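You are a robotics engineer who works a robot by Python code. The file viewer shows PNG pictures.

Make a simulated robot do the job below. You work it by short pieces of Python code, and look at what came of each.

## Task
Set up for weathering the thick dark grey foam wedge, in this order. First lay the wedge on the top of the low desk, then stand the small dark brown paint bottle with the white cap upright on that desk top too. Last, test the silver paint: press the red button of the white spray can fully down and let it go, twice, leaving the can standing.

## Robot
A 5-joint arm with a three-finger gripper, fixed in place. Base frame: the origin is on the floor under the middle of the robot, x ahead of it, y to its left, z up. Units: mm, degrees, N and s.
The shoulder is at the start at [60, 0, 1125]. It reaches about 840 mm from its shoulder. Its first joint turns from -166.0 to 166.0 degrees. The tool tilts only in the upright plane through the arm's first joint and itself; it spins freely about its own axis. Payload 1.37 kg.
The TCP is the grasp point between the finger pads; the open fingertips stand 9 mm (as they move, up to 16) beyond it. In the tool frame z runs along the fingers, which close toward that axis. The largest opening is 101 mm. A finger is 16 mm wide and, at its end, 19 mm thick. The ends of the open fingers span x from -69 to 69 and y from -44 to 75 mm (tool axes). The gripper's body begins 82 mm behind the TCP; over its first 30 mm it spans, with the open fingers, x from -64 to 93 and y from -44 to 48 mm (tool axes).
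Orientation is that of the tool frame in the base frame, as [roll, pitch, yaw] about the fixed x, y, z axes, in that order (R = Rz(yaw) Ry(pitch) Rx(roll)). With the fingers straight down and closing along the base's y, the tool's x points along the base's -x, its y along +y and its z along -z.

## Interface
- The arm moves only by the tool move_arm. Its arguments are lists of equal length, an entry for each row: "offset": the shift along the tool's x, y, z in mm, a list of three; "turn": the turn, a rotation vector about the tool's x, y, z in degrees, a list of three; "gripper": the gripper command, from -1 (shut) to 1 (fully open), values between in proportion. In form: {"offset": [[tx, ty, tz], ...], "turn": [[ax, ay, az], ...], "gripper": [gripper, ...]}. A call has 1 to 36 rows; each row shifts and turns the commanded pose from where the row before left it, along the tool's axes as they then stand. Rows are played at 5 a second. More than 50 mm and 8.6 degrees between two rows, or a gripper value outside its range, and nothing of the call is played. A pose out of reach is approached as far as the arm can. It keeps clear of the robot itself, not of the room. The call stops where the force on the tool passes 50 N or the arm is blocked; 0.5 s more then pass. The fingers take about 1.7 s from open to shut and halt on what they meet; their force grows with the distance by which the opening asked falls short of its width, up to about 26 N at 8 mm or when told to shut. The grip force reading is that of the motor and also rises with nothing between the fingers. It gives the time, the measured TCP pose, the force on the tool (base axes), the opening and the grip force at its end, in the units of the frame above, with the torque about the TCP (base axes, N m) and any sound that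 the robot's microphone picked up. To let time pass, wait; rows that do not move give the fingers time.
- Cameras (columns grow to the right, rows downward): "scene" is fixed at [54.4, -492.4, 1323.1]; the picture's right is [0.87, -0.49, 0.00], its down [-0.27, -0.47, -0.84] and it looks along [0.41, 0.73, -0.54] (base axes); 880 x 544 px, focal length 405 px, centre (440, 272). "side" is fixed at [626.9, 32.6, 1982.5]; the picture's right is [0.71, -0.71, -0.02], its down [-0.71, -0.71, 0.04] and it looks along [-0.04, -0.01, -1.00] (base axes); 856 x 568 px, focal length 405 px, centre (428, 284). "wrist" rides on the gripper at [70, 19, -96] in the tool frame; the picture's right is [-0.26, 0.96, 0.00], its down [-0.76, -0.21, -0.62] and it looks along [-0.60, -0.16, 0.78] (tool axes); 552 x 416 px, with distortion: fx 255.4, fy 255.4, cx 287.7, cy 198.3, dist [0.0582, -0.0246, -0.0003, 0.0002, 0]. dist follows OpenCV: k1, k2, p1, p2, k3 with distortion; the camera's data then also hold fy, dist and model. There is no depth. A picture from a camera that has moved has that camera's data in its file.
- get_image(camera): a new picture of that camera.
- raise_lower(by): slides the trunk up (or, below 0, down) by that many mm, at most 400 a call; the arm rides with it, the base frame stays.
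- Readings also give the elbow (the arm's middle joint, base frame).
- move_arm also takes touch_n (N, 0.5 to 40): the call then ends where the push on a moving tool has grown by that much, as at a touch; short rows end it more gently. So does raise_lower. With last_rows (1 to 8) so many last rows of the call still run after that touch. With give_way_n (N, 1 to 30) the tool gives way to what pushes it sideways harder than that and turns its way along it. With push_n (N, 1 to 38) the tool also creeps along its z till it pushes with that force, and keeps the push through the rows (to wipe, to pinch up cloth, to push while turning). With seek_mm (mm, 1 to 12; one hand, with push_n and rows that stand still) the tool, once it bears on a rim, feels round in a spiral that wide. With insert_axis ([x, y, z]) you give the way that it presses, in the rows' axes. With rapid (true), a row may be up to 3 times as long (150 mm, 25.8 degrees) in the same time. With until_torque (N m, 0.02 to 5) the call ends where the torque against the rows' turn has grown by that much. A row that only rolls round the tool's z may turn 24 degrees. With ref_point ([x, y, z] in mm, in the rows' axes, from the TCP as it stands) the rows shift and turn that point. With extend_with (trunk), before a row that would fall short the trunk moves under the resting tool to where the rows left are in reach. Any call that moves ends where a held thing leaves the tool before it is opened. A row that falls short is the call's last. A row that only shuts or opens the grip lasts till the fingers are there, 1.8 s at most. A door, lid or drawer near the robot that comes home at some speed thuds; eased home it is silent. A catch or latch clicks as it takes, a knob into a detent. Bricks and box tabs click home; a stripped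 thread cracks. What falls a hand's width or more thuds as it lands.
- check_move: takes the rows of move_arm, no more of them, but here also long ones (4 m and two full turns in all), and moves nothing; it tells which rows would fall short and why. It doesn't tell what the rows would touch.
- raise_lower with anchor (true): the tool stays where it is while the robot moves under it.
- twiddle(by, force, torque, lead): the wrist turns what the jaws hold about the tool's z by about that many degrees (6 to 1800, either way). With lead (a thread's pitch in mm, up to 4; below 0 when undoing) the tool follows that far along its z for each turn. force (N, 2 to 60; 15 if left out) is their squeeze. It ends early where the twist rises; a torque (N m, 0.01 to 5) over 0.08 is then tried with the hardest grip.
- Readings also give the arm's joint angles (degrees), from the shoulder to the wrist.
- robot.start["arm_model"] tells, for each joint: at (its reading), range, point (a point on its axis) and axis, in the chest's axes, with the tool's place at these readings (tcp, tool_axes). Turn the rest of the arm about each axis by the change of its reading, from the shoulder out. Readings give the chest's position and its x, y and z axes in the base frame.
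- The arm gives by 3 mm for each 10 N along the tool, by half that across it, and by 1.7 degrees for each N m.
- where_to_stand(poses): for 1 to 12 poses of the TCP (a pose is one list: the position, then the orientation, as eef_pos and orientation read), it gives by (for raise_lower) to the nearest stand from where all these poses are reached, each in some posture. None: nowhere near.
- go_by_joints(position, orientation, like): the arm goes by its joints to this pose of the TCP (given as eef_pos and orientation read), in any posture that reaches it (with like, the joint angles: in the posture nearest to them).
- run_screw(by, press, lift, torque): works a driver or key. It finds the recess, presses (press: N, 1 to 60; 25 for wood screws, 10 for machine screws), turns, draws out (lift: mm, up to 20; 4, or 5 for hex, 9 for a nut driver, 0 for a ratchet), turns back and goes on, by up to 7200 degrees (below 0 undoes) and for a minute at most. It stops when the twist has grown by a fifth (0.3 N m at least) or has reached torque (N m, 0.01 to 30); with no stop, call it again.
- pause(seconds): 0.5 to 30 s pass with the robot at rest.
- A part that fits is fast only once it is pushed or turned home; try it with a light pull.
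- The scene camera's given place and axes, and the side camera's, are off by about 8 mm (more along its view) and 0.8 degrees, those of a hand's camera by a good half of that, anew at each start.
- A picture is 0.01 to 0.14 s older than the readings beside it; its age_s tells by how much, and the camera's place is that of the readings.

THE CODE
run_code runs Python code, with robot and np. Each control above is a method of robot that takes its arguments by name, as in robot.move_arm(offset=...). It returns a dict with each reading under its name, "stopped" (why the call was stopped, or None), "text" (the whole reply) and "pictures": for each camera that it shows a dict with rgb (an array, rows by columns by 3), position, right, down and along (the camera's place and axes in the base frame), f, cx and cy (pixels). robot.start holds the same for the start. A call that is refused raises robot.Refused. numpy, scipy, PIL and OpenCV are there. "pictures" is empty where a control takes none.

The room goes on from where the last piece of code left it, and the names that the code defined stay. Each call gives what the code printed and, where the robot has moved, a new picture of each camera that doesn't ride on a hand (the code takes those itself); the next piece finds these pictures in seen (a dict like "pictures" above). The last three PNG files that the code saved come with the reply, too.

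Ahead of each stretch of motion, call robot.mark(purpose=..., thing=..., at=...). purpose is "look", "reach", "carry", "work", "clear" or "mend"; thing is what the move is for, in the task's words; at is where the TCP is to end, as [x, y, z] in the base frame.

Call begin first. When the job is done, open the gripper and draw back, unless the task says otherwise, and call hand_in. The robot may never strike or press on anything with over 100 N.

Request:
begin()

```text
The code runs in /workdir/runs/start0.
time_s: 0.0
eef_pos: [434.2, -5.9, 1100.7]
orientation: [180.0, 0.0, 179.9]
wrist_force: [0.5, -0.3, 0.4]
moment: [0.0, 0.01, 0.02]
finger_gap: 98.4
finger_force: 0.1
joint angles: [0.9, 16.7, 0.0, 103.9, 0.0, 59.3, -0.9]
elbow: [192.5, -3.9, 1437.2]
trunk travel left (down, up): [-524.0, 66.0]
chest position: [-0.1, -0.7, 1125.4]
chest axes: [[1.0, 0.0004, 0.0004], [-0.0004, 1.0, -0.0004], [-0.0004, 0.0004, 1.0]]
at 0 s; pictures: scene, side
```

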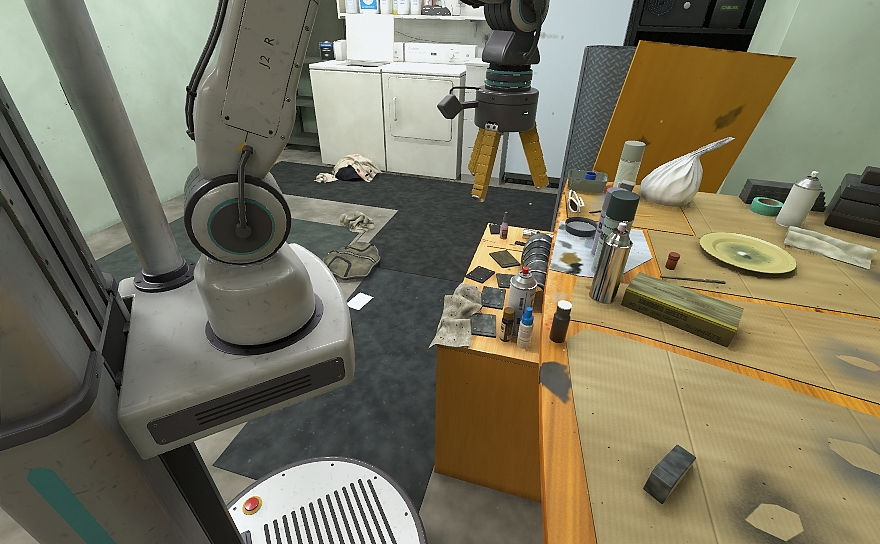

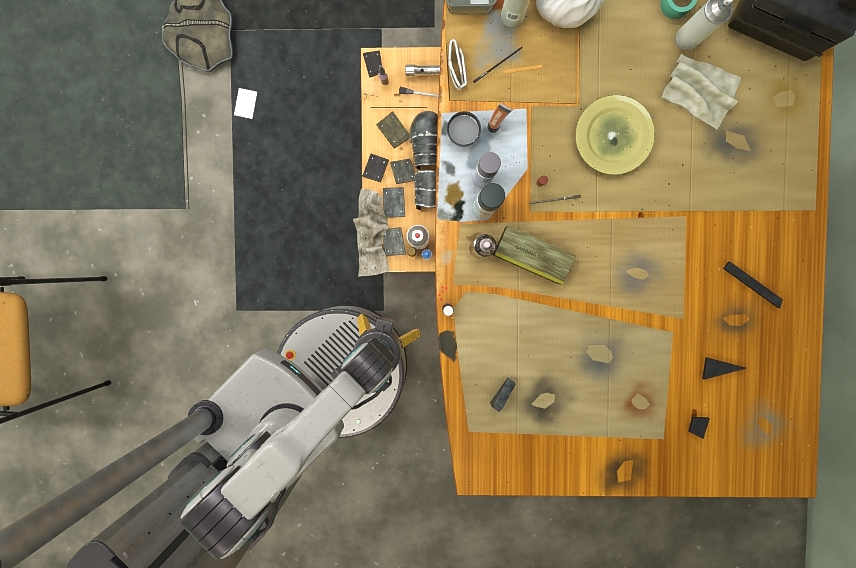

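```python
from PIL import Image
import cv2
print(robot.start.keys())
print(robot.start['arm_model'])
P=robot.start['pictures']
for k,v in P.items(): print(k,{a:b for a,b in v.items() if a!='rgb'})
def crop(pic,box,s,name):
    im=Image.fromarray(pic['rgb']).crop(box); im=im.resize((int(im.width*s),int(im.height*s)),Image.LANCZOS); im.save(name)
crop(P['scene'],(420,190,660,380),5,'a.png')
crop(P['side'],(340,30,530,340),4,'b.png')
w=robot.get_image(camera='wrist'); Image.fromarray(w['pictures']['wrist']['rgb']).save('c.png')
print({a:b for a,b in w['pictures']['wrist'].items() if a!='rgb'})
```

```text
dict_keys(['stopped', 'text', 'time_s', 'eef_pos', 'orientation', 'wrist_force', 'moment', 'finger_gap', 'finger_force', 'joint angles', 'elbow', 'trunk travel left (down, up)', 'chest position', 'chest axes', 'pictures', 'arm_model'])
{'at': [0.88, 16.73, 0.0, 103.91, 0.0, 59.35, -0.91], 'range': [[-164.0, 164.0], [-84.0, 118.0], [0.0, 0.0], [2.0, 147.0], [0.0, 0.0], [-115.0, 115.0], [-172.0, 172.0]], 'point': [[60.4, -0.4, -156.3], [60.5, -0.5, 0.0], [89.7, -1.0, 97.0], [191.4, -2.6, 313.3], [281.7, -4.0, 300.5], [435.6, -6.4, 209.2], [435.6, -6.3, 139.2]], 'axis': [[-0.0004, 0.0004, -1.0], [0.0154, 0.9999, 0.0004], [0.0, 0.0, 0.0], [0.0154, 0.9999, 0.0004], [0.0, 0.0, 0.0], [0.0154, 0.9999, 0.0004], [-0.0004, 0.0004, -1.0]], 'slides': [False, False, False, False, False, False, False], 'tcp': [435.5, -6.3, -25.7], 'tool_axes': [[-1.0, -0.0004, 0.0004], [-0.0004, 1.0, 0.0004], [-0.0004, 0.0004, -1.0]]}
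scene {'position': array([  54.4, -492.4, 1323.1]), 'right': array([ 0.8704, -0.4923,  0.    ]), 'down': array([-0.2663, -0.4709, -0.841 ]), 'along': array([ 0.414 ,  0.7321, -0.541 ]), 'f': 404.6, 'cx': 440.0, 'cy': 272.0, 'age_s': 0.099}
wrist {'position': array([ 363.6,   14.3, 1195.6]), 'right': array([2.629e-01, 9.648e-01, 4.000e-04]), 'down': array([ 0.7561, -0.2063,  0.621 ]), 'along': array([ 0.5993, -0.1629, -0.7838]), 'f': 255.4, 'cx': 287.7, 'cy': 198.3, 'fy': 255.4, 'dist': array([ 0.0582, -0.0246, -0.0003,  0.0002,  0.    ]), 'model': 'radial', 'age_s': 0.099}
side {'position': array([ 626.9,   32.6, 1982.5]), 'right': array([ 0.7072, -0.7067, -0.0201]), 'down': array([-0.7058, -0.7074,  0.0384]), 'along': array([-0.0414, -0.013 , -0.9991]), 'f': 405.1, 'cx': 428.0, 'cy': 284.0, 'age_s': 0.098}
{'position': array([ 363.6,   14.3, 1195.6]), 'right': array([2.629e-01, 9.648e-01, 4.000e-04]), 'down': array([ 0.7561, -0.2063,  0.621 ]), 'along': array([ 0.5993, -0.1629, -0.7838]), 'f': 255.4, 'cx': 287.7, 'cy': 198.3, 'fy': 255.4, 'dist': array([ 0.0582, -0.0246, -0.0003,  0.0002,  0.    ]), 'model': 'radial', 'age_s': 0.099}
at 0 s; pictures: a.png, b.png, c.png
```

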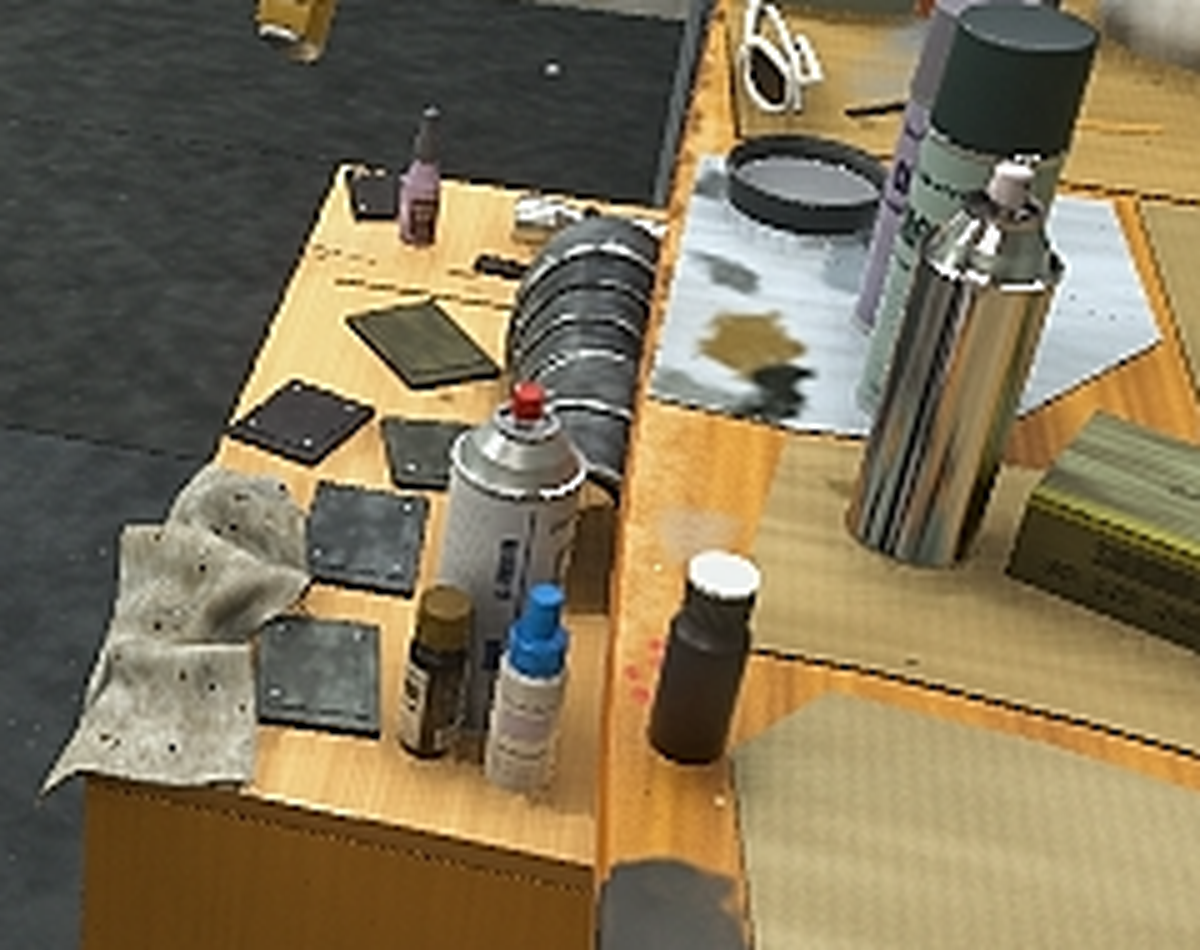

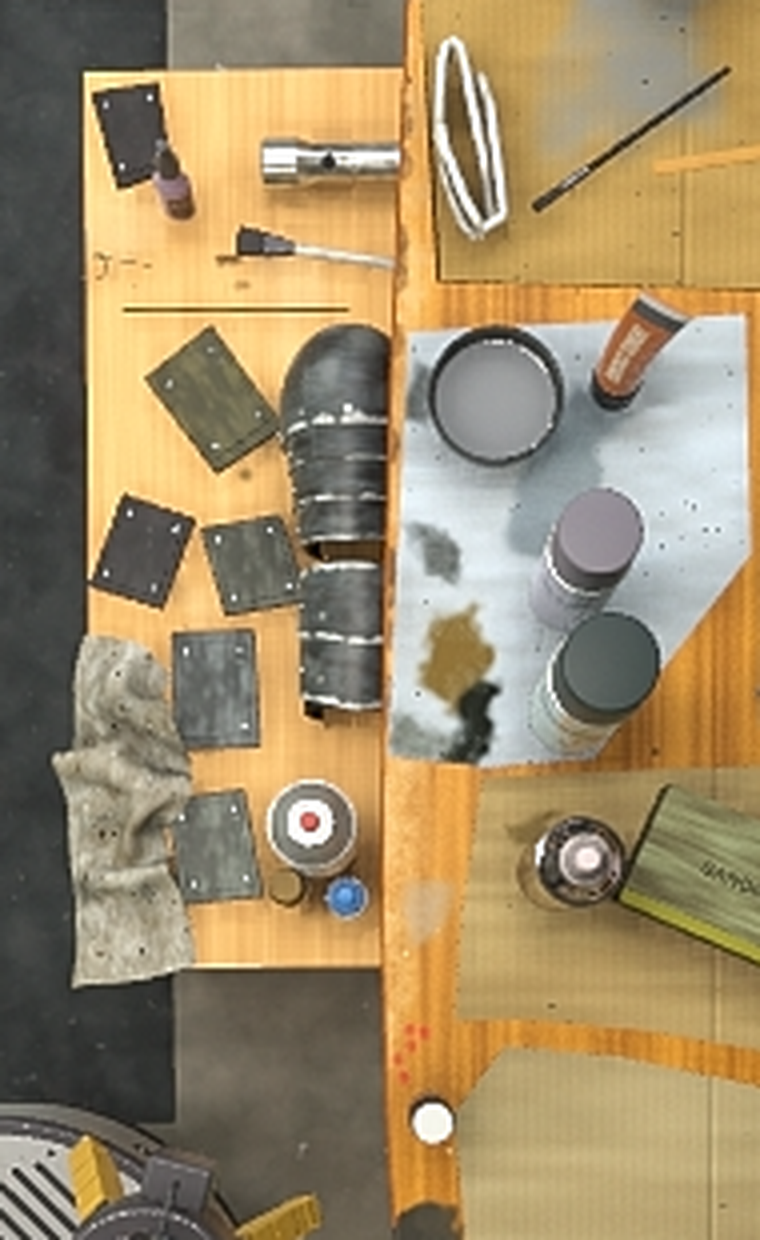

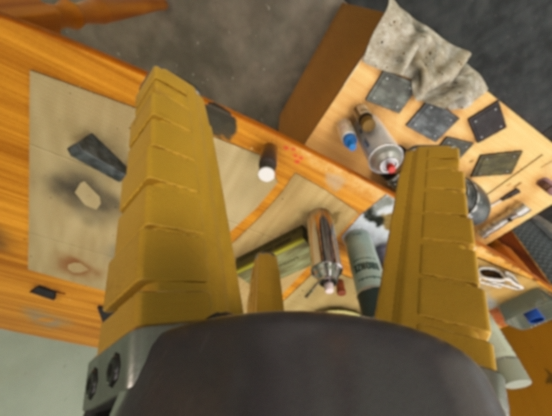

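```python
W0=w['pictures']['wrist']
def ray(p,uv):
    u,v=uv
    if 'dist' in p:
        K=np.array([[p['f'],0,p['cx']],[0,p['fy'],p['cy']],[0,0,1]])
        x,y=cv2.undistortPoints(np.array([[[u,v]]],float),K,np.array(p['dist']))[0,0]
    else:
        x=(u-p['cx'])/p['f']; y=(v-p['cy'])/p['f']
    d=x*p['right']+y*p['down']+p['along']
    return np.array(p['position'],float),d/np.linalg.norm(d)
def tri(*obs):
    A=np.zeros((3,3));b=np.zeros(3);R=[]
    for p,uv in obs:
        o,d=ray(p,uv);M=np.eye(3)-np.outer(d,d);A+=M;b+=M@o;R.append((o,M))
    X=np.linalg.solve(A,b)
    return X.round(1),[round(float(np.linalg.norm(M@(X-o))),1) for o,M in R]
def onz(p,uv,z):
    o,d=ray(p,uv);return (o+d*(z-o[2])/d[2]).round(1)
def proj(p,X):
    d=np.array(X,float)-p['position'];c=np.array([d@p['right'],d@p['down'],d@p['along']])
    if 'dist' in p:
        K=np.array([[p['f'],0,p['cx']],[0,p['fy'],p['cy']],[0,0,1]])
        return cv2.projectPoints(c[None],np.zeros(3),np.zeros(3),K,np.array(p['dist']))[0][0,0]
    return np.array([p['cx']+p['f']*c[0]/c[2],p['cy']+p['f']*c[1]/c[2]])
S,T=P['scene'],P['side']
sa=lambda x,y:(420+x/5-.5,190+y/5-.5)
tb=lambda x,y:(340+x/4-.5,30+y/4-.5)
print('cap',tri((S,sa(724,573)),(T,tb(432,1124))), tri((S,sa(724,573)),(T,tb(432,1124)),(W0,(266,174))))
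print('button',tri((S,sa(529,388)),(T,tb(310,821))),tri((S,sa(529,388)),(T,tb(310,821)),(W0,(393,168))))
print('desk far corner',tri((S,sa(341,166)),(T,tb(84,72))))
print('blue',tri((S,sa(546,592)),(T,tb(346,897))))
print('plate corner',tri((S,sa(380,733)),(T,tb(262,895))))
print('plate corner',tri((S,sa(430,298)),(T,tb(212,326))))
print('cardboard corner',tri((S,sa(843,692)),(T,tb(508,1046))))
print('paper corner',tri((S,sa(648,400)),(T,tb(391,755))))
crop(S,(620,420,720,520),9,'a.png')
crop(T,(470,360,540,430),12,'b.png')
crop(T,(660,240,820,460),4,'c.png')
```

```text
cap (array([565.8, -72.5, 852.9]), [0.8, 0.8]) (array([565.7, -74.1, 855.3]), [2.4, 1.4, 2.8])
button (array([656.5, 142.4, 791.3]), [0.5, 0.5]) (array([655.8, 139.4, 791.6]), [2.3, 2.8, 4.6])
desk far corner (array([976. , 740.6, 585.5]), [3.2, 3.2])
blue (array([636. ,  88.6, 708. ]), [1.3, 1.3])
plate corner (array([587.2, 145.6, 592.9]), [1.2, 1.2])
plate corner (array([898.7, 513.9, 592.1]), [0.3, 0.3])
cardboard corner (array([643.6, -79.9, 766.5]), [0.2, 0.2])
paper corner (array([734.8, 136.9, 762.9]), [0.6, 0.6])
at 0 s; pictures: a.png, b.png, c.png
```

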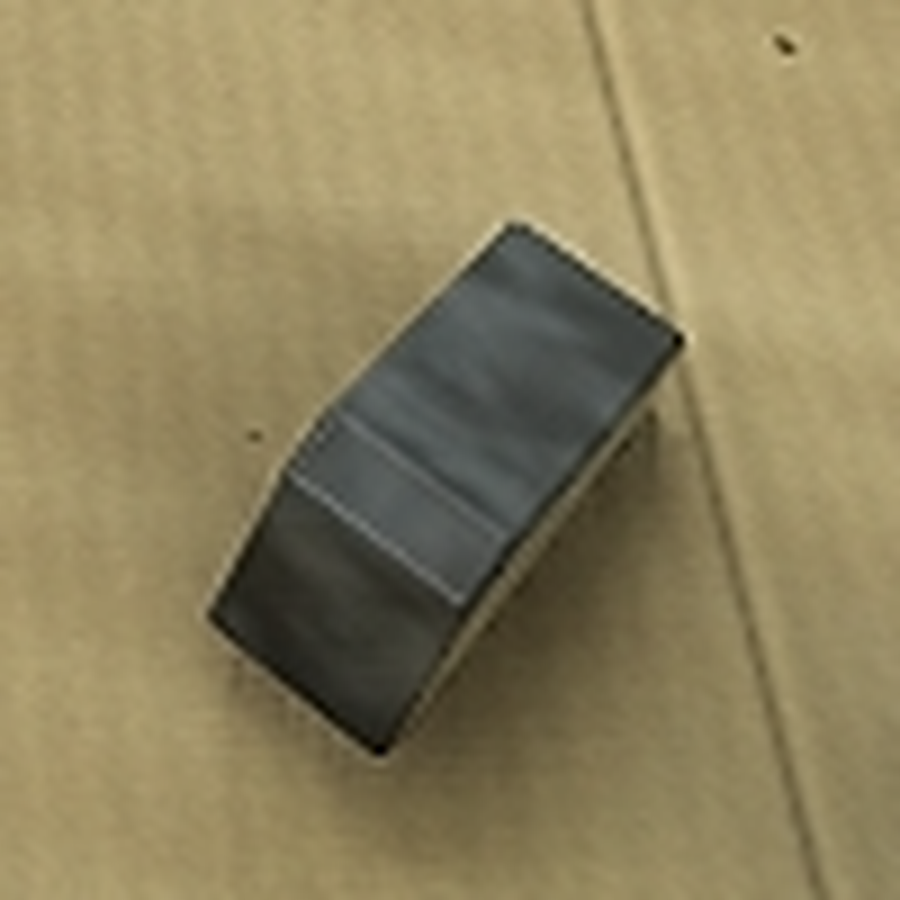

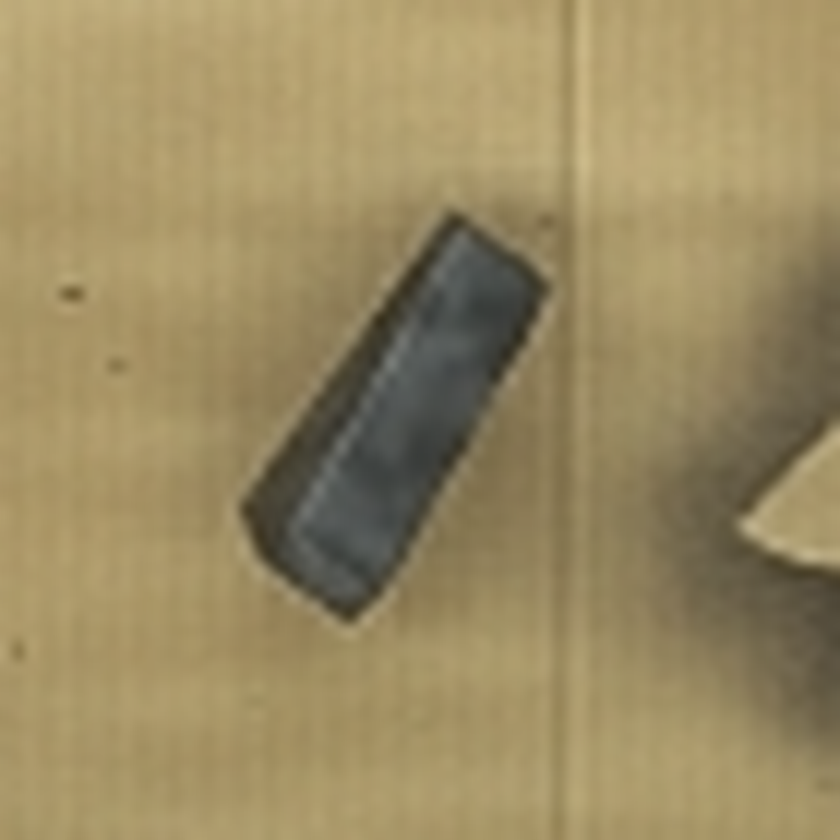

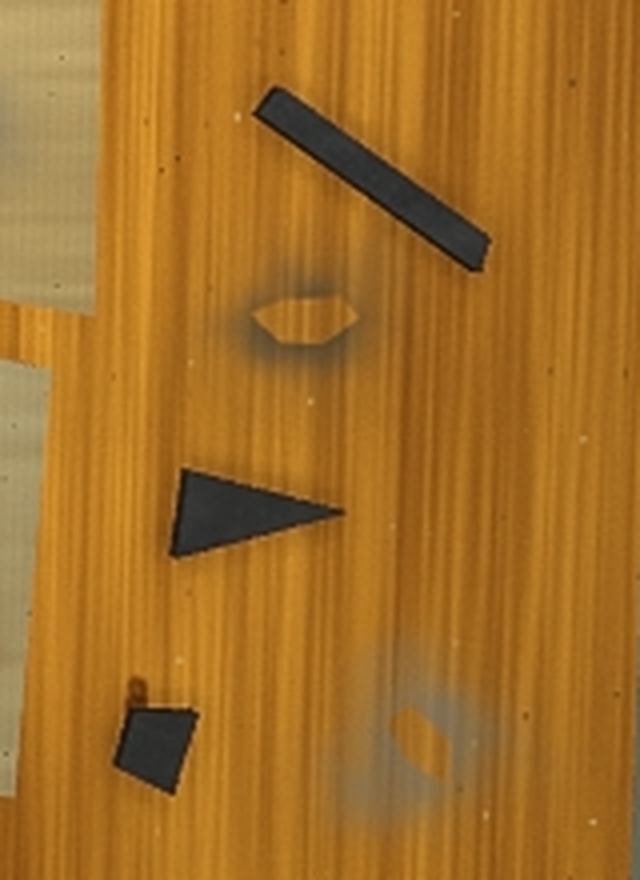

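```python
s2=lambda x,y:(620+x/9-.5,420+y/9-.5)
t2=lambda x,y:(470+x/12-.5,360+y/12-.5)
for n,a,b in [('farL',(513,222),(462,218)),('farR',(686,340),(552,287)),('ridgeL',(335,405),(298,532)),('ridgeR',(512,540),(388,592)),('edgeL',(285,470),(275,560)),('edgeR',(460,603),(355,622)),('botL',(208,617),(241,510))]:
    print(n,tri((S,s2(*a)),(T,t2(*b))))
print(onz(S,s2(208,617),765),onz(S,s2(382,757),765),onz(T,t2(450,208),765))
def ortho(p,z,x0,x1,y0,y1,s=2,name=None):
    # picture: up = +x, left = +y
    xs=np.arange(x1,x0,-1/s);ys=np.arange(y1,y0,-1/s)
    X,Y=np.meshgrid(xs,ys,indexing='ij');D=np.stack([X,Y,np.full_like(X,z)],-1)-p['position']
    cx,cy,cz=D@p['right'],D@p['down'],D@p['along'];a=cx/cz;b=cy/cz
    if 'dist' in p:
        k1,k2,p1,p2,k3=p['dist'];r=a*a+b*b;f=1+k1*r+k2*r*r
        a,b=a*f+2*p1*a*b+p2*(r+2*a*a),b*f+p1*(r+2*b*b)+2*p2*a*b
        a[(cz<0)|(r>2.5)]=1e3
    im=cv2.remap(p['rgb'],(p['cx']+p['f']*a).astype('f'),(p['cy']+p.get('fy',p['f'])*b).astype('f'),cv2.INTER_CUBIC)
    for x in range(int(np.ceil(x0/50))*50,int(x1),50):
        r=int((x1-x)*s);cv2.line(im,(0,r),(im.shape[1],r),(0,255,255),1);cv2.putText(im,str(x),(2,r-2),0,.45,(255,0,0),1)
    for y in range(int(np.ceil(y0/50))*50,int(y1),50):
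        c=int((y1-y)*s);cv2.line(im,(c,0),(c,im.shape[0]),(0,255,255),1);cv2.putText(im,str(y),(c+2,12),0,.45,(255,0,0),1)
    if name: Image.fromarray(im).save(name)
    return im
ortho(T,588,400,1000,-20,620,1.7,'a.png');ortho(S,588,400,1000,-20,620,1.7,'b.png');ortho(W0,588,400,1000,-20,620,1.7,'c.png')
```

```text
farL (array([ 546.7, -347.2,  779. ]), [3.2, 3.2])
farR (array([ 550.5, -374.7,  780.2]), [3.3, 3.3])
ridgeL (array([ 466.2, -362.9,  812.3]), [4.0, 4.0])
ridgeR (array([ 471.2, -388.8,  811.1]), [4.2, 4.2])
edgeL (array([ 456. , -365.1,  806.4]), [5.0, 5.0])
edgeR (array([ 459.7, -390.1,  806.7]), [4.2, 4.2])
botL (array([ 453.9, -364.1,  767.8]), [3.9, 3.9])
[ 453.3 -360.4  765. ] [ 457.8 -387.3  765. ] [ 547.  -350.6  765. ]
at 0 s; pictures: a.png, b.png, c.png
```

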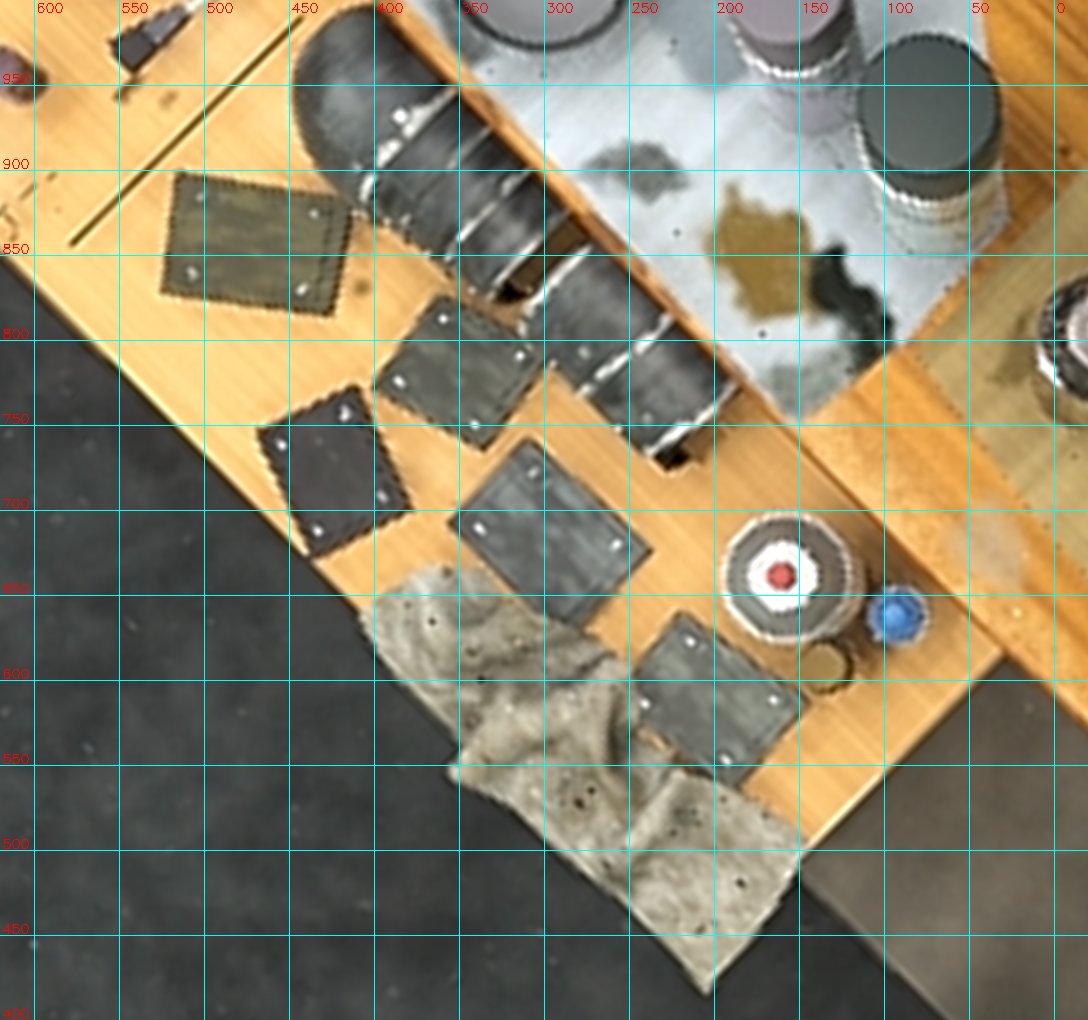

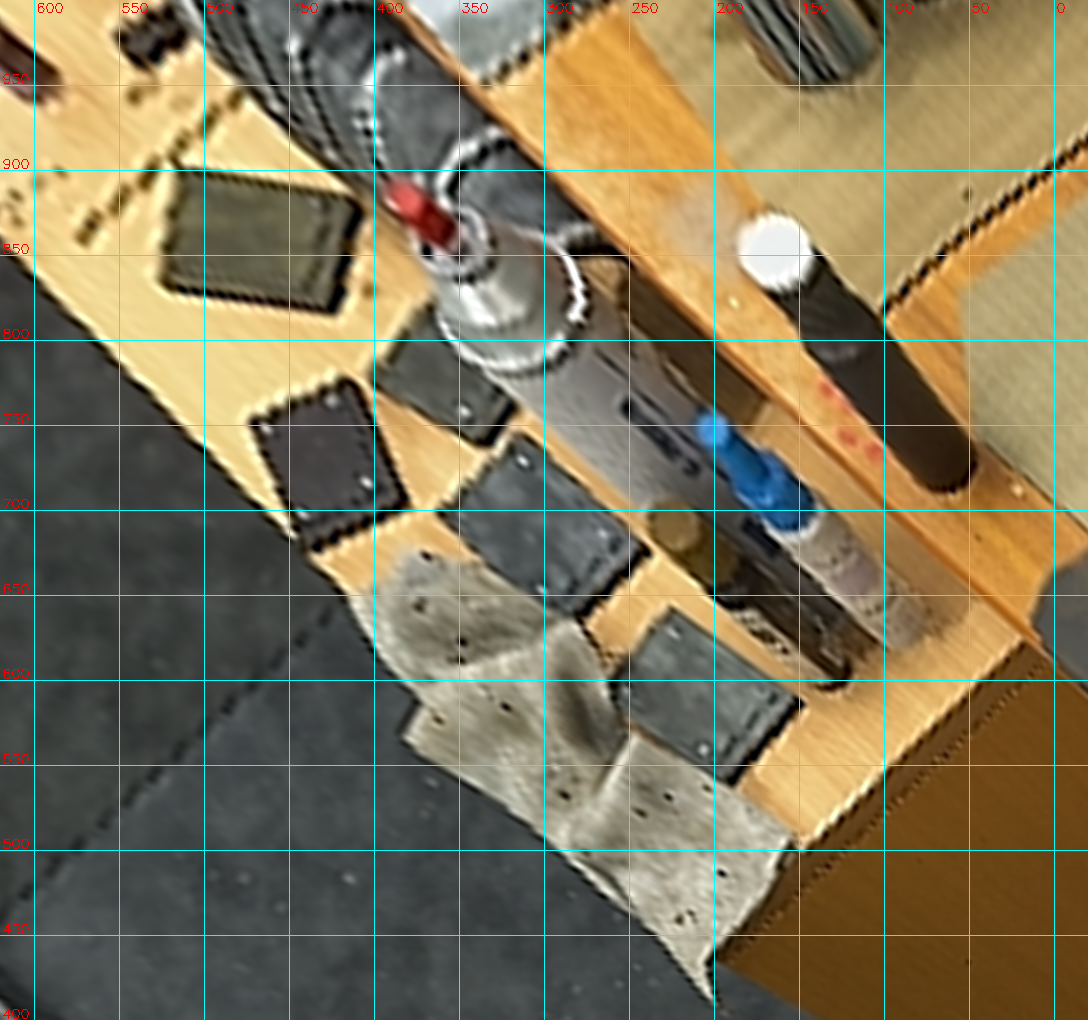

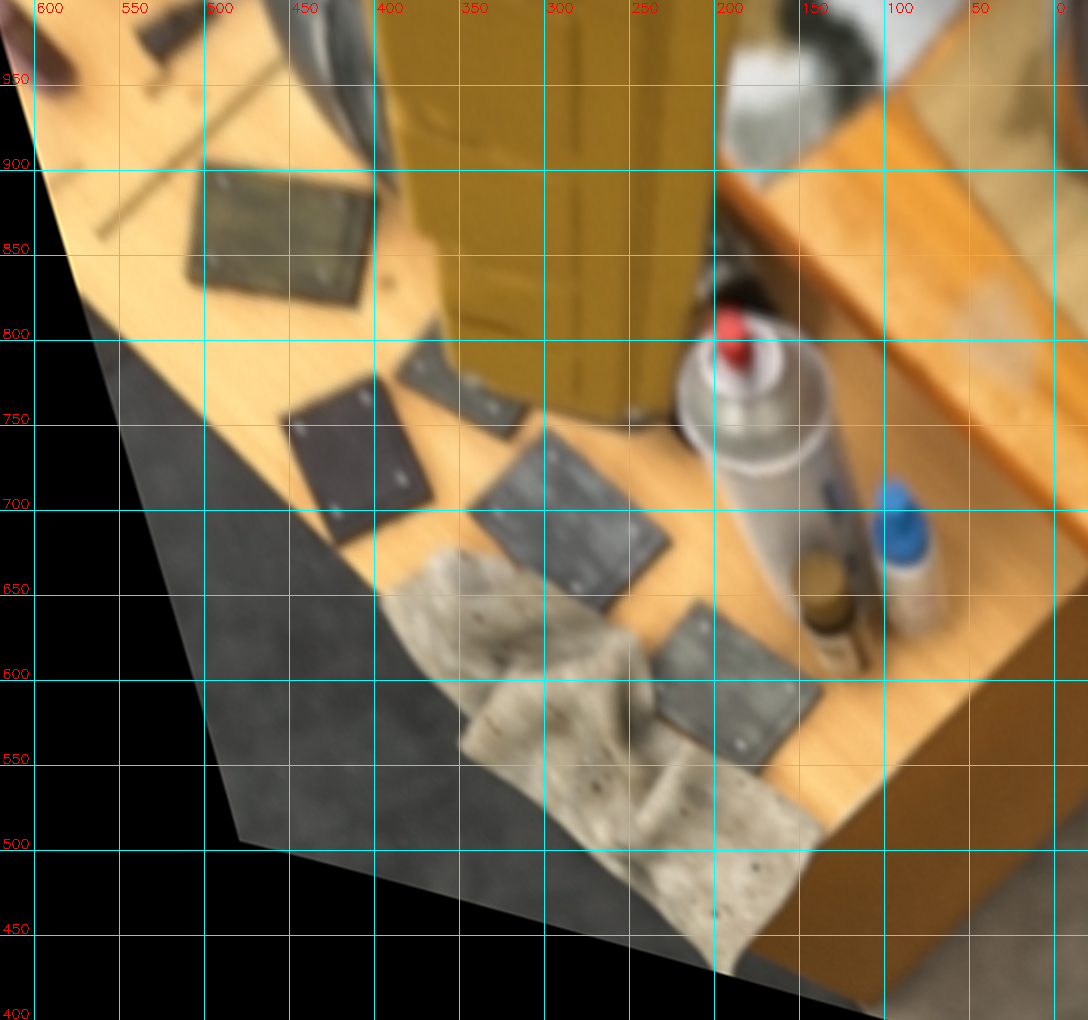

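```python
def avg(cam,n=6):
    ps=[robot.get_image(camera=cam)['pictures'][cam] for _ in range(n)]
    p=dict(ps[-1]);p['rgb']=np.mean([q['rgb'] for q in ps],0).round().astype('uint8');return p
S=avg('scene',4);T=avg('side',4);W0=avg('wrist',4)
q=np.sqrt(.5)
def uv2xy(u,v): return np.array([(u+v)*q,(v-u)*q])
def xy2uv(X): return np.array([(X[0]-X[1])*q,(X[0]+X[1])*q]).round(1)
def orthouv(p,z,u0,u1,v0,v1,s=4,name=None,step=20):
    us=np.arange(u0,u1,1/s);vs=np.arange(v1,v0,-1/s)
    V,U=np.meshgrid(vs,us,indexing='ij');D=np.stack([(U+V)*q,(V-U)*q,np.full_like(U,z)],-1)-p['position']
    cx,cy,cz=D@p['right'],D@p['down'],D@p['along'];a=cx/cz;b=cy/cz
    if 'dist' in p:
        k1,k2,p1,p2,k3=p['dist'];r=a*a+b*b;f=1+k1*r+k2*r*r
        a,b=a*f+2*p1*a*b+p2*(r+2*a*a),b*f+p1*(r+2*b*b)+2*p2*a*b
        a[(cz<0)|(r>2.5)]=1e3
    im=cv2.remap(p['rgb'],(p['cx']-.5+p['f']*a).astype('f'),(p['cy']-.5+p.get('fy',p['f'])*b).astype('f'),cv2.INTER_CUBIC)
    ov=im.copy()
    for v in range(int(np.ceil(v0/step))*step,int(v1),step):
        r=int((v1-v)*s);cv2.line(ov,(0,r),(im.shape[1],r),(0,255,255),1)
    for u in range(int(np.ceil(u0/step))*step,int(u1),step):
        c=int((u-u0)*s);cv2.line(ov,(c,0),(c,im.shape[0]),(0,255,255),1)
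    im=cv2.addWeighted(im,.7,ov,.3,0)
    for v in range(int(np.ceil(v0/step))*step,int(v1),step): cv2.putText(im,str(v),(2,int((v1-v)*s)-2),0,.45,(255,0,0),1)
    for u in range(int(np.ceil(u0/step))*step,int(u1),step): cv2.putText(im,str(u),(int((u-u0)*s)+2,12),0,.45,(255,0,0),1)
    if name: Image.fromarray(im).save(name)
    return im
orthouv(T,590,200,440,430,700,4,'a.png');orthouv(S,590,200,440,430,700,4,'b.png')
crop(S,(420,0,580,220),5,'c.png')
```

```text
at 0 s; pictures: a.png, b.png, c.png
```

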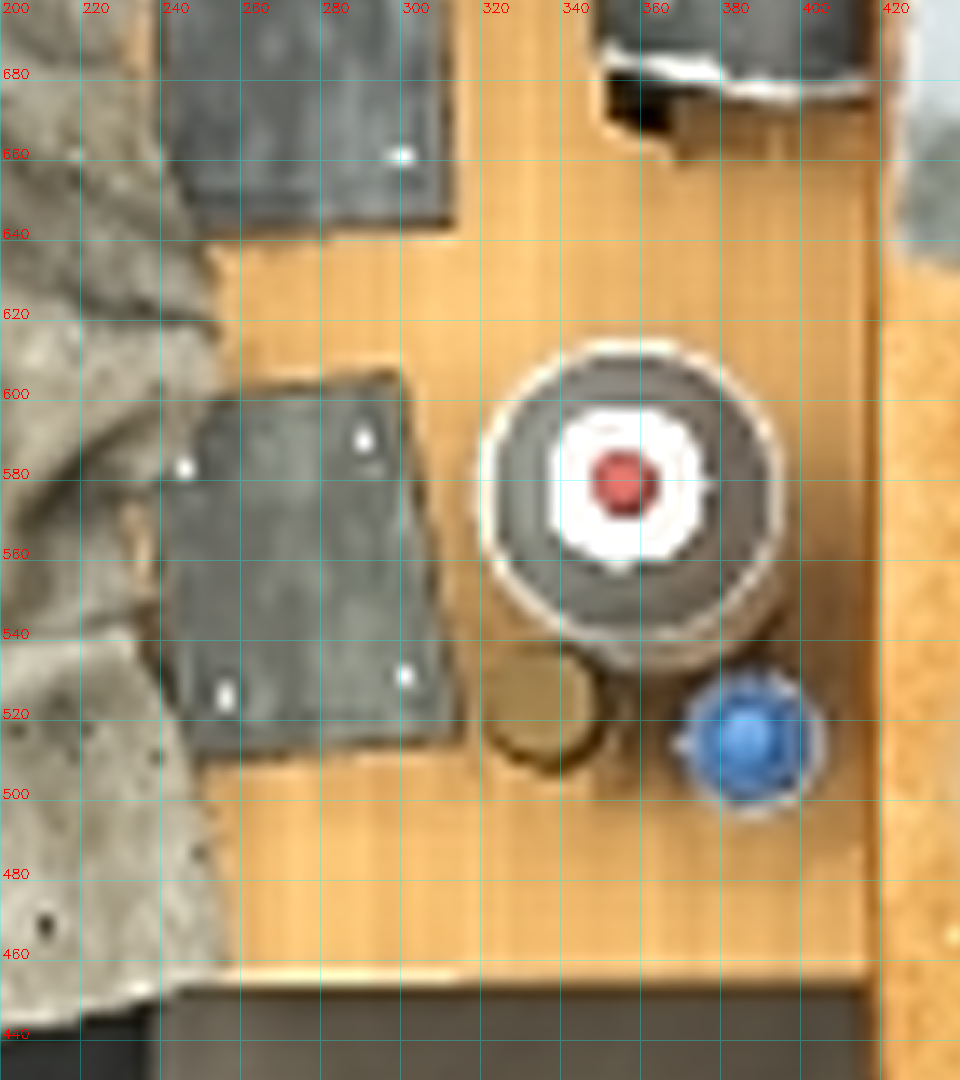

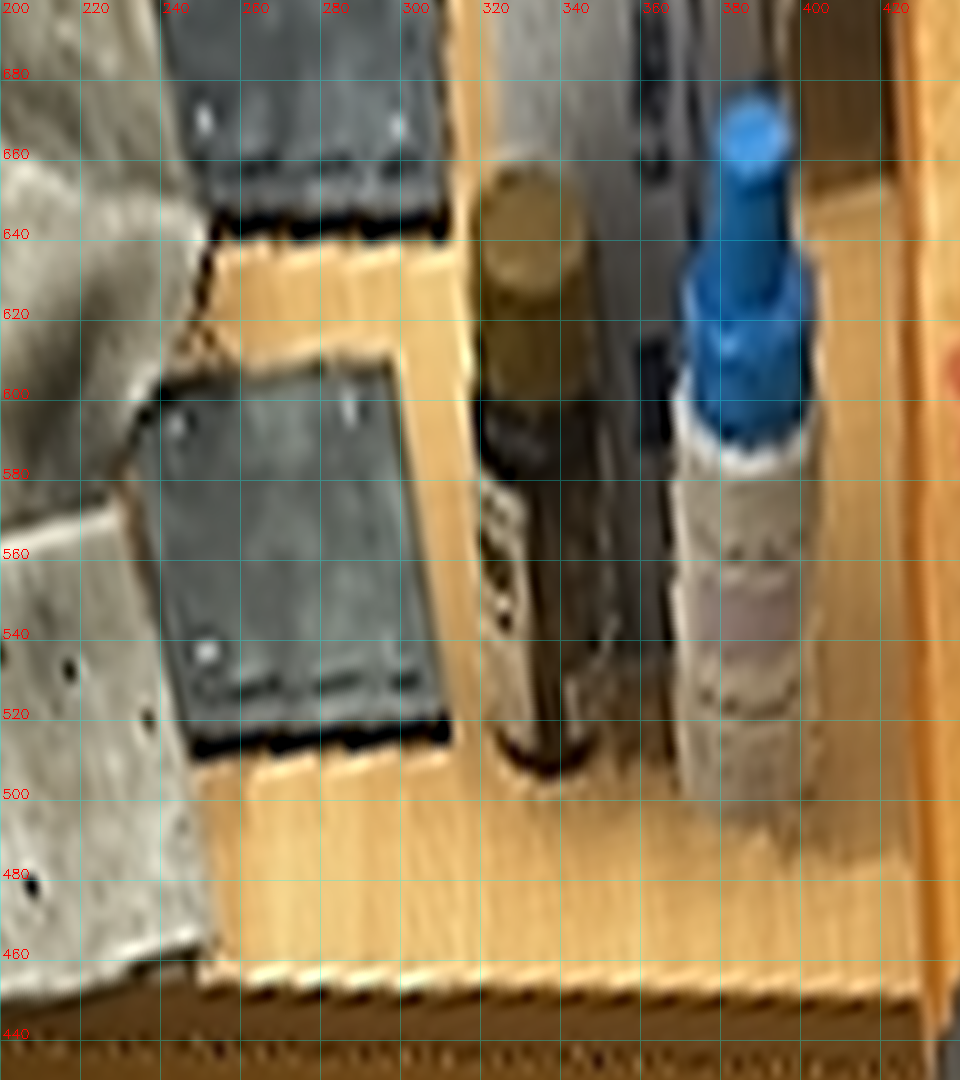

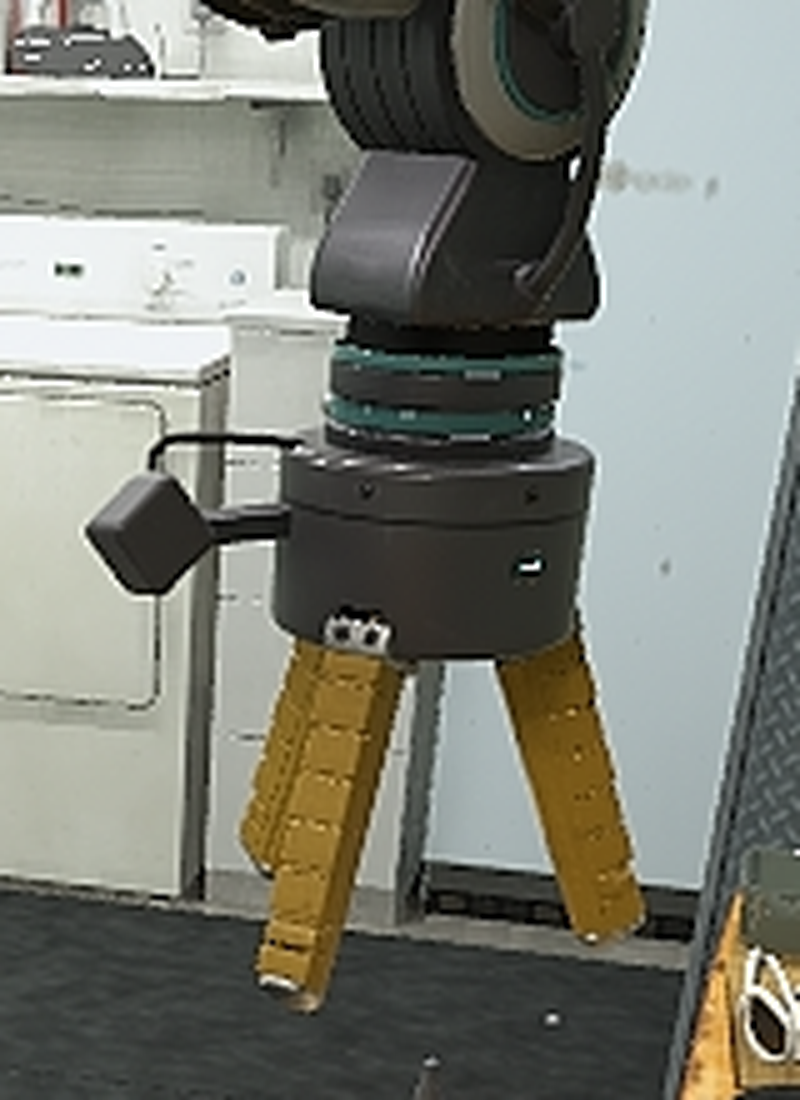

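```python
from scipy.spatial.transform import Rotation as Rot, Slerp
from scipy.interpolate import CubicSpline
def RO(o): return Rot.from_euler('xyz',o,degrees=True)
AX=np.array([60.3,-1.1])
def Rtool(p,yaw,tilt=0):
    az=np.arctan2(p[1]-AX[1],p[0]-AX[0]);n=np.array([-np.sin(az),np.cos(az),0])
    return Rot.from_rotvec(-np.radians(tilt)*n)*RO([180,0,yaw])
st={'p':np.array(robot.start['eef_pos'],float),'R':RO(robot.start['orientation']),'yaw':179.9,'tilt':0,'g':1.0}
def show(r): print({k:r[k] for k in r if k not in('pictures','text','chest axes')})
def rows(poses,gs):
    p,R=st['p'],st['R'];off=[];tu=[]
    for p2,R2 in poses:
        off.append(R.inv().apply(p2-p).tolist());tu.append((R.inv()*R2).as_rotvec(degrees=True).tolist());p,R=p2,R2
    return dict(offset=off,turn=tu,gripper=[float(g) for g in gs])
def bez(P,t):
    P=[np.array(a,float) for a in P]
    while len(P)>1: P=[a*(1-t)+b*t for a,b in zip(P,P[1:])]
    return P[0]
def plan(ctrl,n,yaw=None,tilt=None,g=None,ease=True,gspan=(0,1)):
    yaw=st['yaw'] if yaw is None else yaw;tilt=st['tilt'] if tilt is None else tilt;g=st['g'] if g is None else g
    C=[st['p']]+list(ctrl);tt=np.linspace(0,1,300);pts=np.array([bez(C,t) for t in tt])
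    L=np.r_[0,np.cumsum(np.linalg.norm(np.diff(pts,axis=0),axis=1))]
    poses=[];gs=[]
    for i in range(1,n+1):
        s=i/n;s=s*s*(3-2*s) if ease else s
        p=bez(C,np.interp(s*L[-1],L,tt)) if L[-1]>1e-6 else C[-1]
        poses.append((p,Rtool(p,st['yaw']+s*(yaw-st['yaw']),st['tilt']+s*(tilt-st['tilt']))))
        gs.append(st['g']+np.clip((s-gspan[0])/(gspan[1]-gspan[0]),0,1)*(g-st['g']))
    return poses,gs,yaw,tilt
def go(ctrl,n,yaw=None,tilt=None,g=None,ease=True,gspan=(0,1),**kw):
    poses,gs,yaw,tilt=plan(ctrl,n,yaw,tilt,g,ease,gspan)
    r=robot.move_arm(**rows(poses,gs),**kw)
    st.update(p=poses[-1][0],R=poses[-1][1],yaw=yaw,tilt=tilt,g=gs[-1])
    if r['stopped']: st['p']=np.array(r['eef_pos'],float)
    print(r['text']);return r
def wpic(name='c.png',s=2,n=3):
    p=avg('wrist',n);crop(p,(0,0,552,416),s,name);return p
def pose(p,yaw,tilt=0): return list(map(float,p))+Rtool(p,yaw,tilt).as_euler('xyz',degrees=True).tolist()
print(robot.where_to_stand(poses=[pose([451,-378,795],280),pose([*uv2xy(290,472),615],225),pose([566,-73,845],200),pose([*uv2xy(273,486),665],225),pose([656,141,795],200,7)])['text'])
ps,gs,_,_=plan([[451,-378,1000],[451,-378,880]],19,yaw=280,g=.35)
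print(robot.check_move(**rows(ps,gs))['text'])
print(np.abs(rows(ps,gs)['turn']).max(),np.linalg.norm(rows(ps,gs)['offset'],axis=1).max())
```

```text
by: None
every row is in reach
7.895334596880007 35.81909777674004
at 0 s; pictures: scene, side
```

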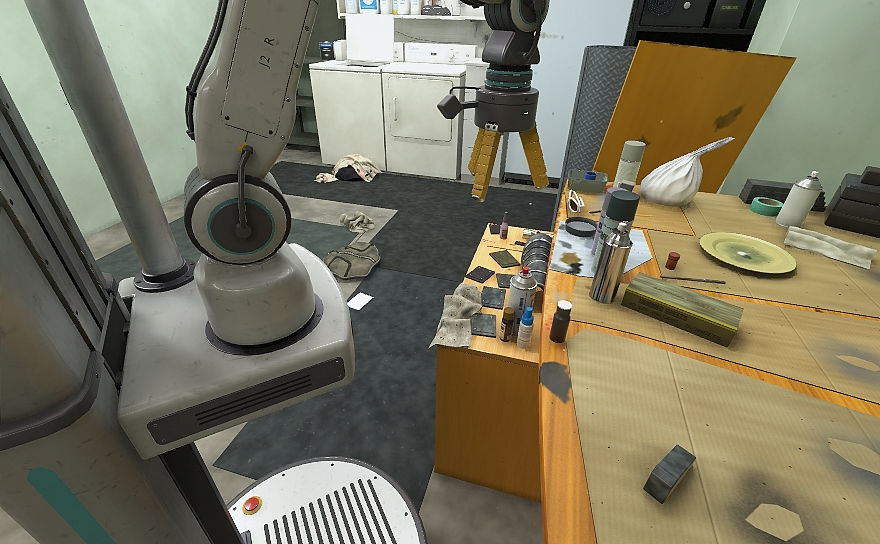

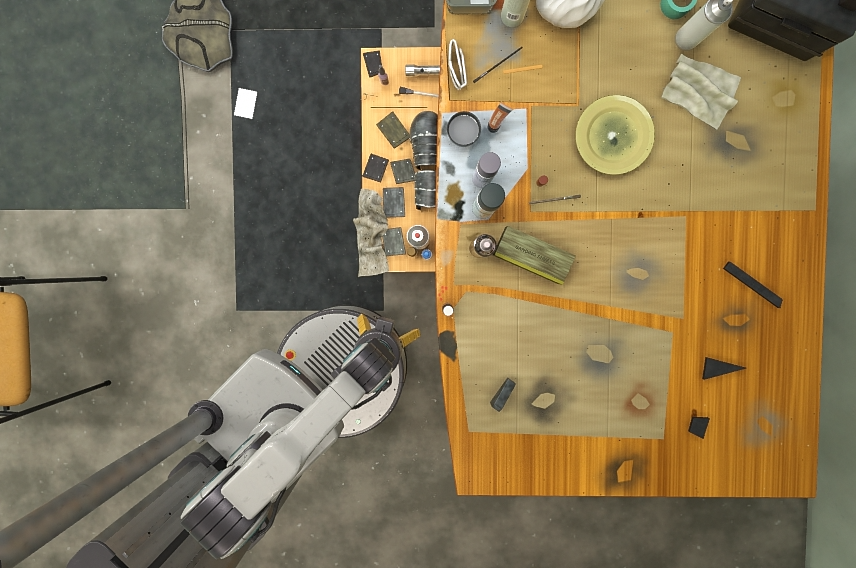

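```python
for n,p in [('pick',pose([451,-378,795],280)),('place',pose([*uv2xy(290,472),615],225)),('bpick',pose([566,-73,845],200)),('bplace',pose([*uv2xy(273,486),665],225))]+[('btn%d'%t,pose([656,141,795],200,t)) for t in (0,5,7,9,11,13,15,20)]:
    print(n,robot.where_to_stand(poses=[p])['text'])
for t in (4,7,10,13):
    ps,gs,_,_=plan([[656,141,795]],3,yaw=200,tilt=t)
    print(t,robot.check_move(**rows(ps,gs))['text'])
```

```text
pick by: -100.0
place by: -300.0
bpick by: 0.0
bplace by: -200.0
btn0 by: None
btn5 by: None
btn7 by: None
btn9 by: None
btn11 by: -100.0
btn13 by: -100.0
btn15 by: -100.0
btn20 by: -100.0
4 every row is in reach
7 every row is in reach
10 every row is in reach
13 every row is in reach
at 0 s; pictures: scene, side
```

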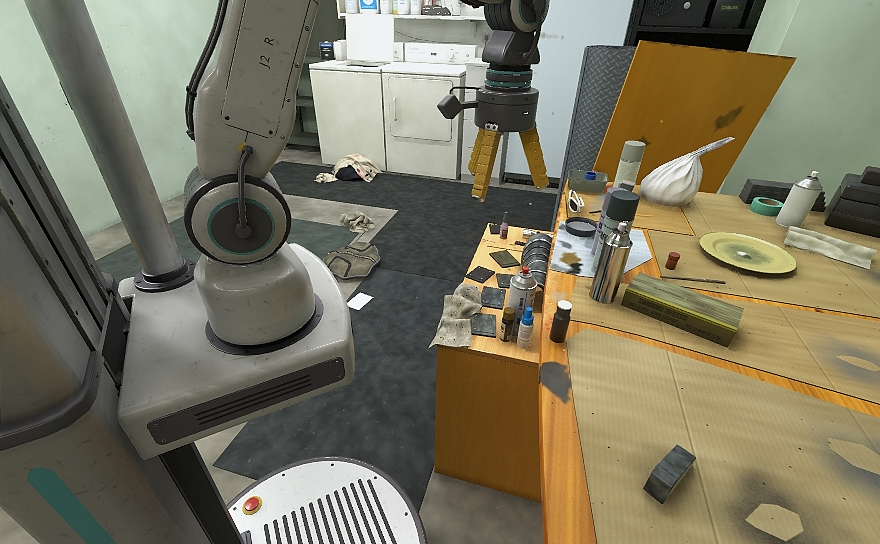

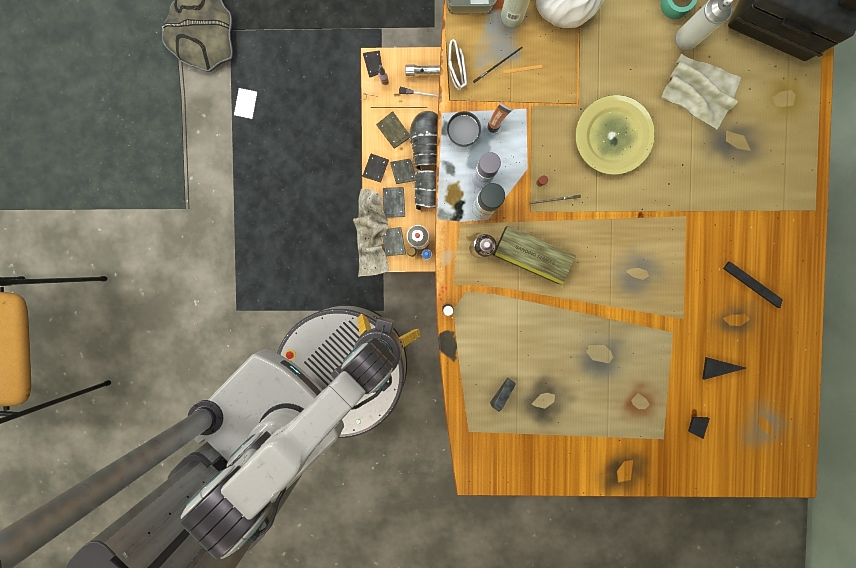

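```python
def chk(L):
    ps=[(np.array(p,float),Rtool(p,y,t)) for p,y,t in L]
    return robot.check_move(**rows(ps,[st['g']]*len(ps)))['text']
print(chk([([451,-378,880],280,0),([451,-378,792],280,0),([451,-378,880],280,0),([*uv2xy(270,440),850],225,0),([*uv2xy(292,472),610],225,0)]))
robot.mark(purpose='reach',thing='thick dark grey foam wedge',at=[451,-378,795])
r=go([[451,-378,1000],[451,-378,870]],19,yaw=280,g=.35)
W1=wpic()
```

```text
every row is in reach
time_s: 4.2
eef_pos: [452.2, -378.5, 869.1]
orientation: [179.9, 0.2, -79.9]
wrist_force: [-0.9, -1.0, -0.4]
moment: [-0.01, 0.02, -0.04]
finger_gap: 67.7
finger_force: 1.8
joint angles: [43.9, 63.9, 0.0, 65.1, 0.0, 51.2, -143.9]
elbow: [287.3, -222.6, 1242.2]
joints allow a turn about the tool's z of: [310.0, -20.0]
trunk travel left (down, up): [-524.0, 66.0]
chest position: [-0.3, -0.3, 1126.5]
chest axes: [[1.0, 0.0, 0.0], [0.0, 1.0, 0.0005], [0.0, -0.0005, 1.0]]
at 4 s; pictures: scene, side, c.png
```

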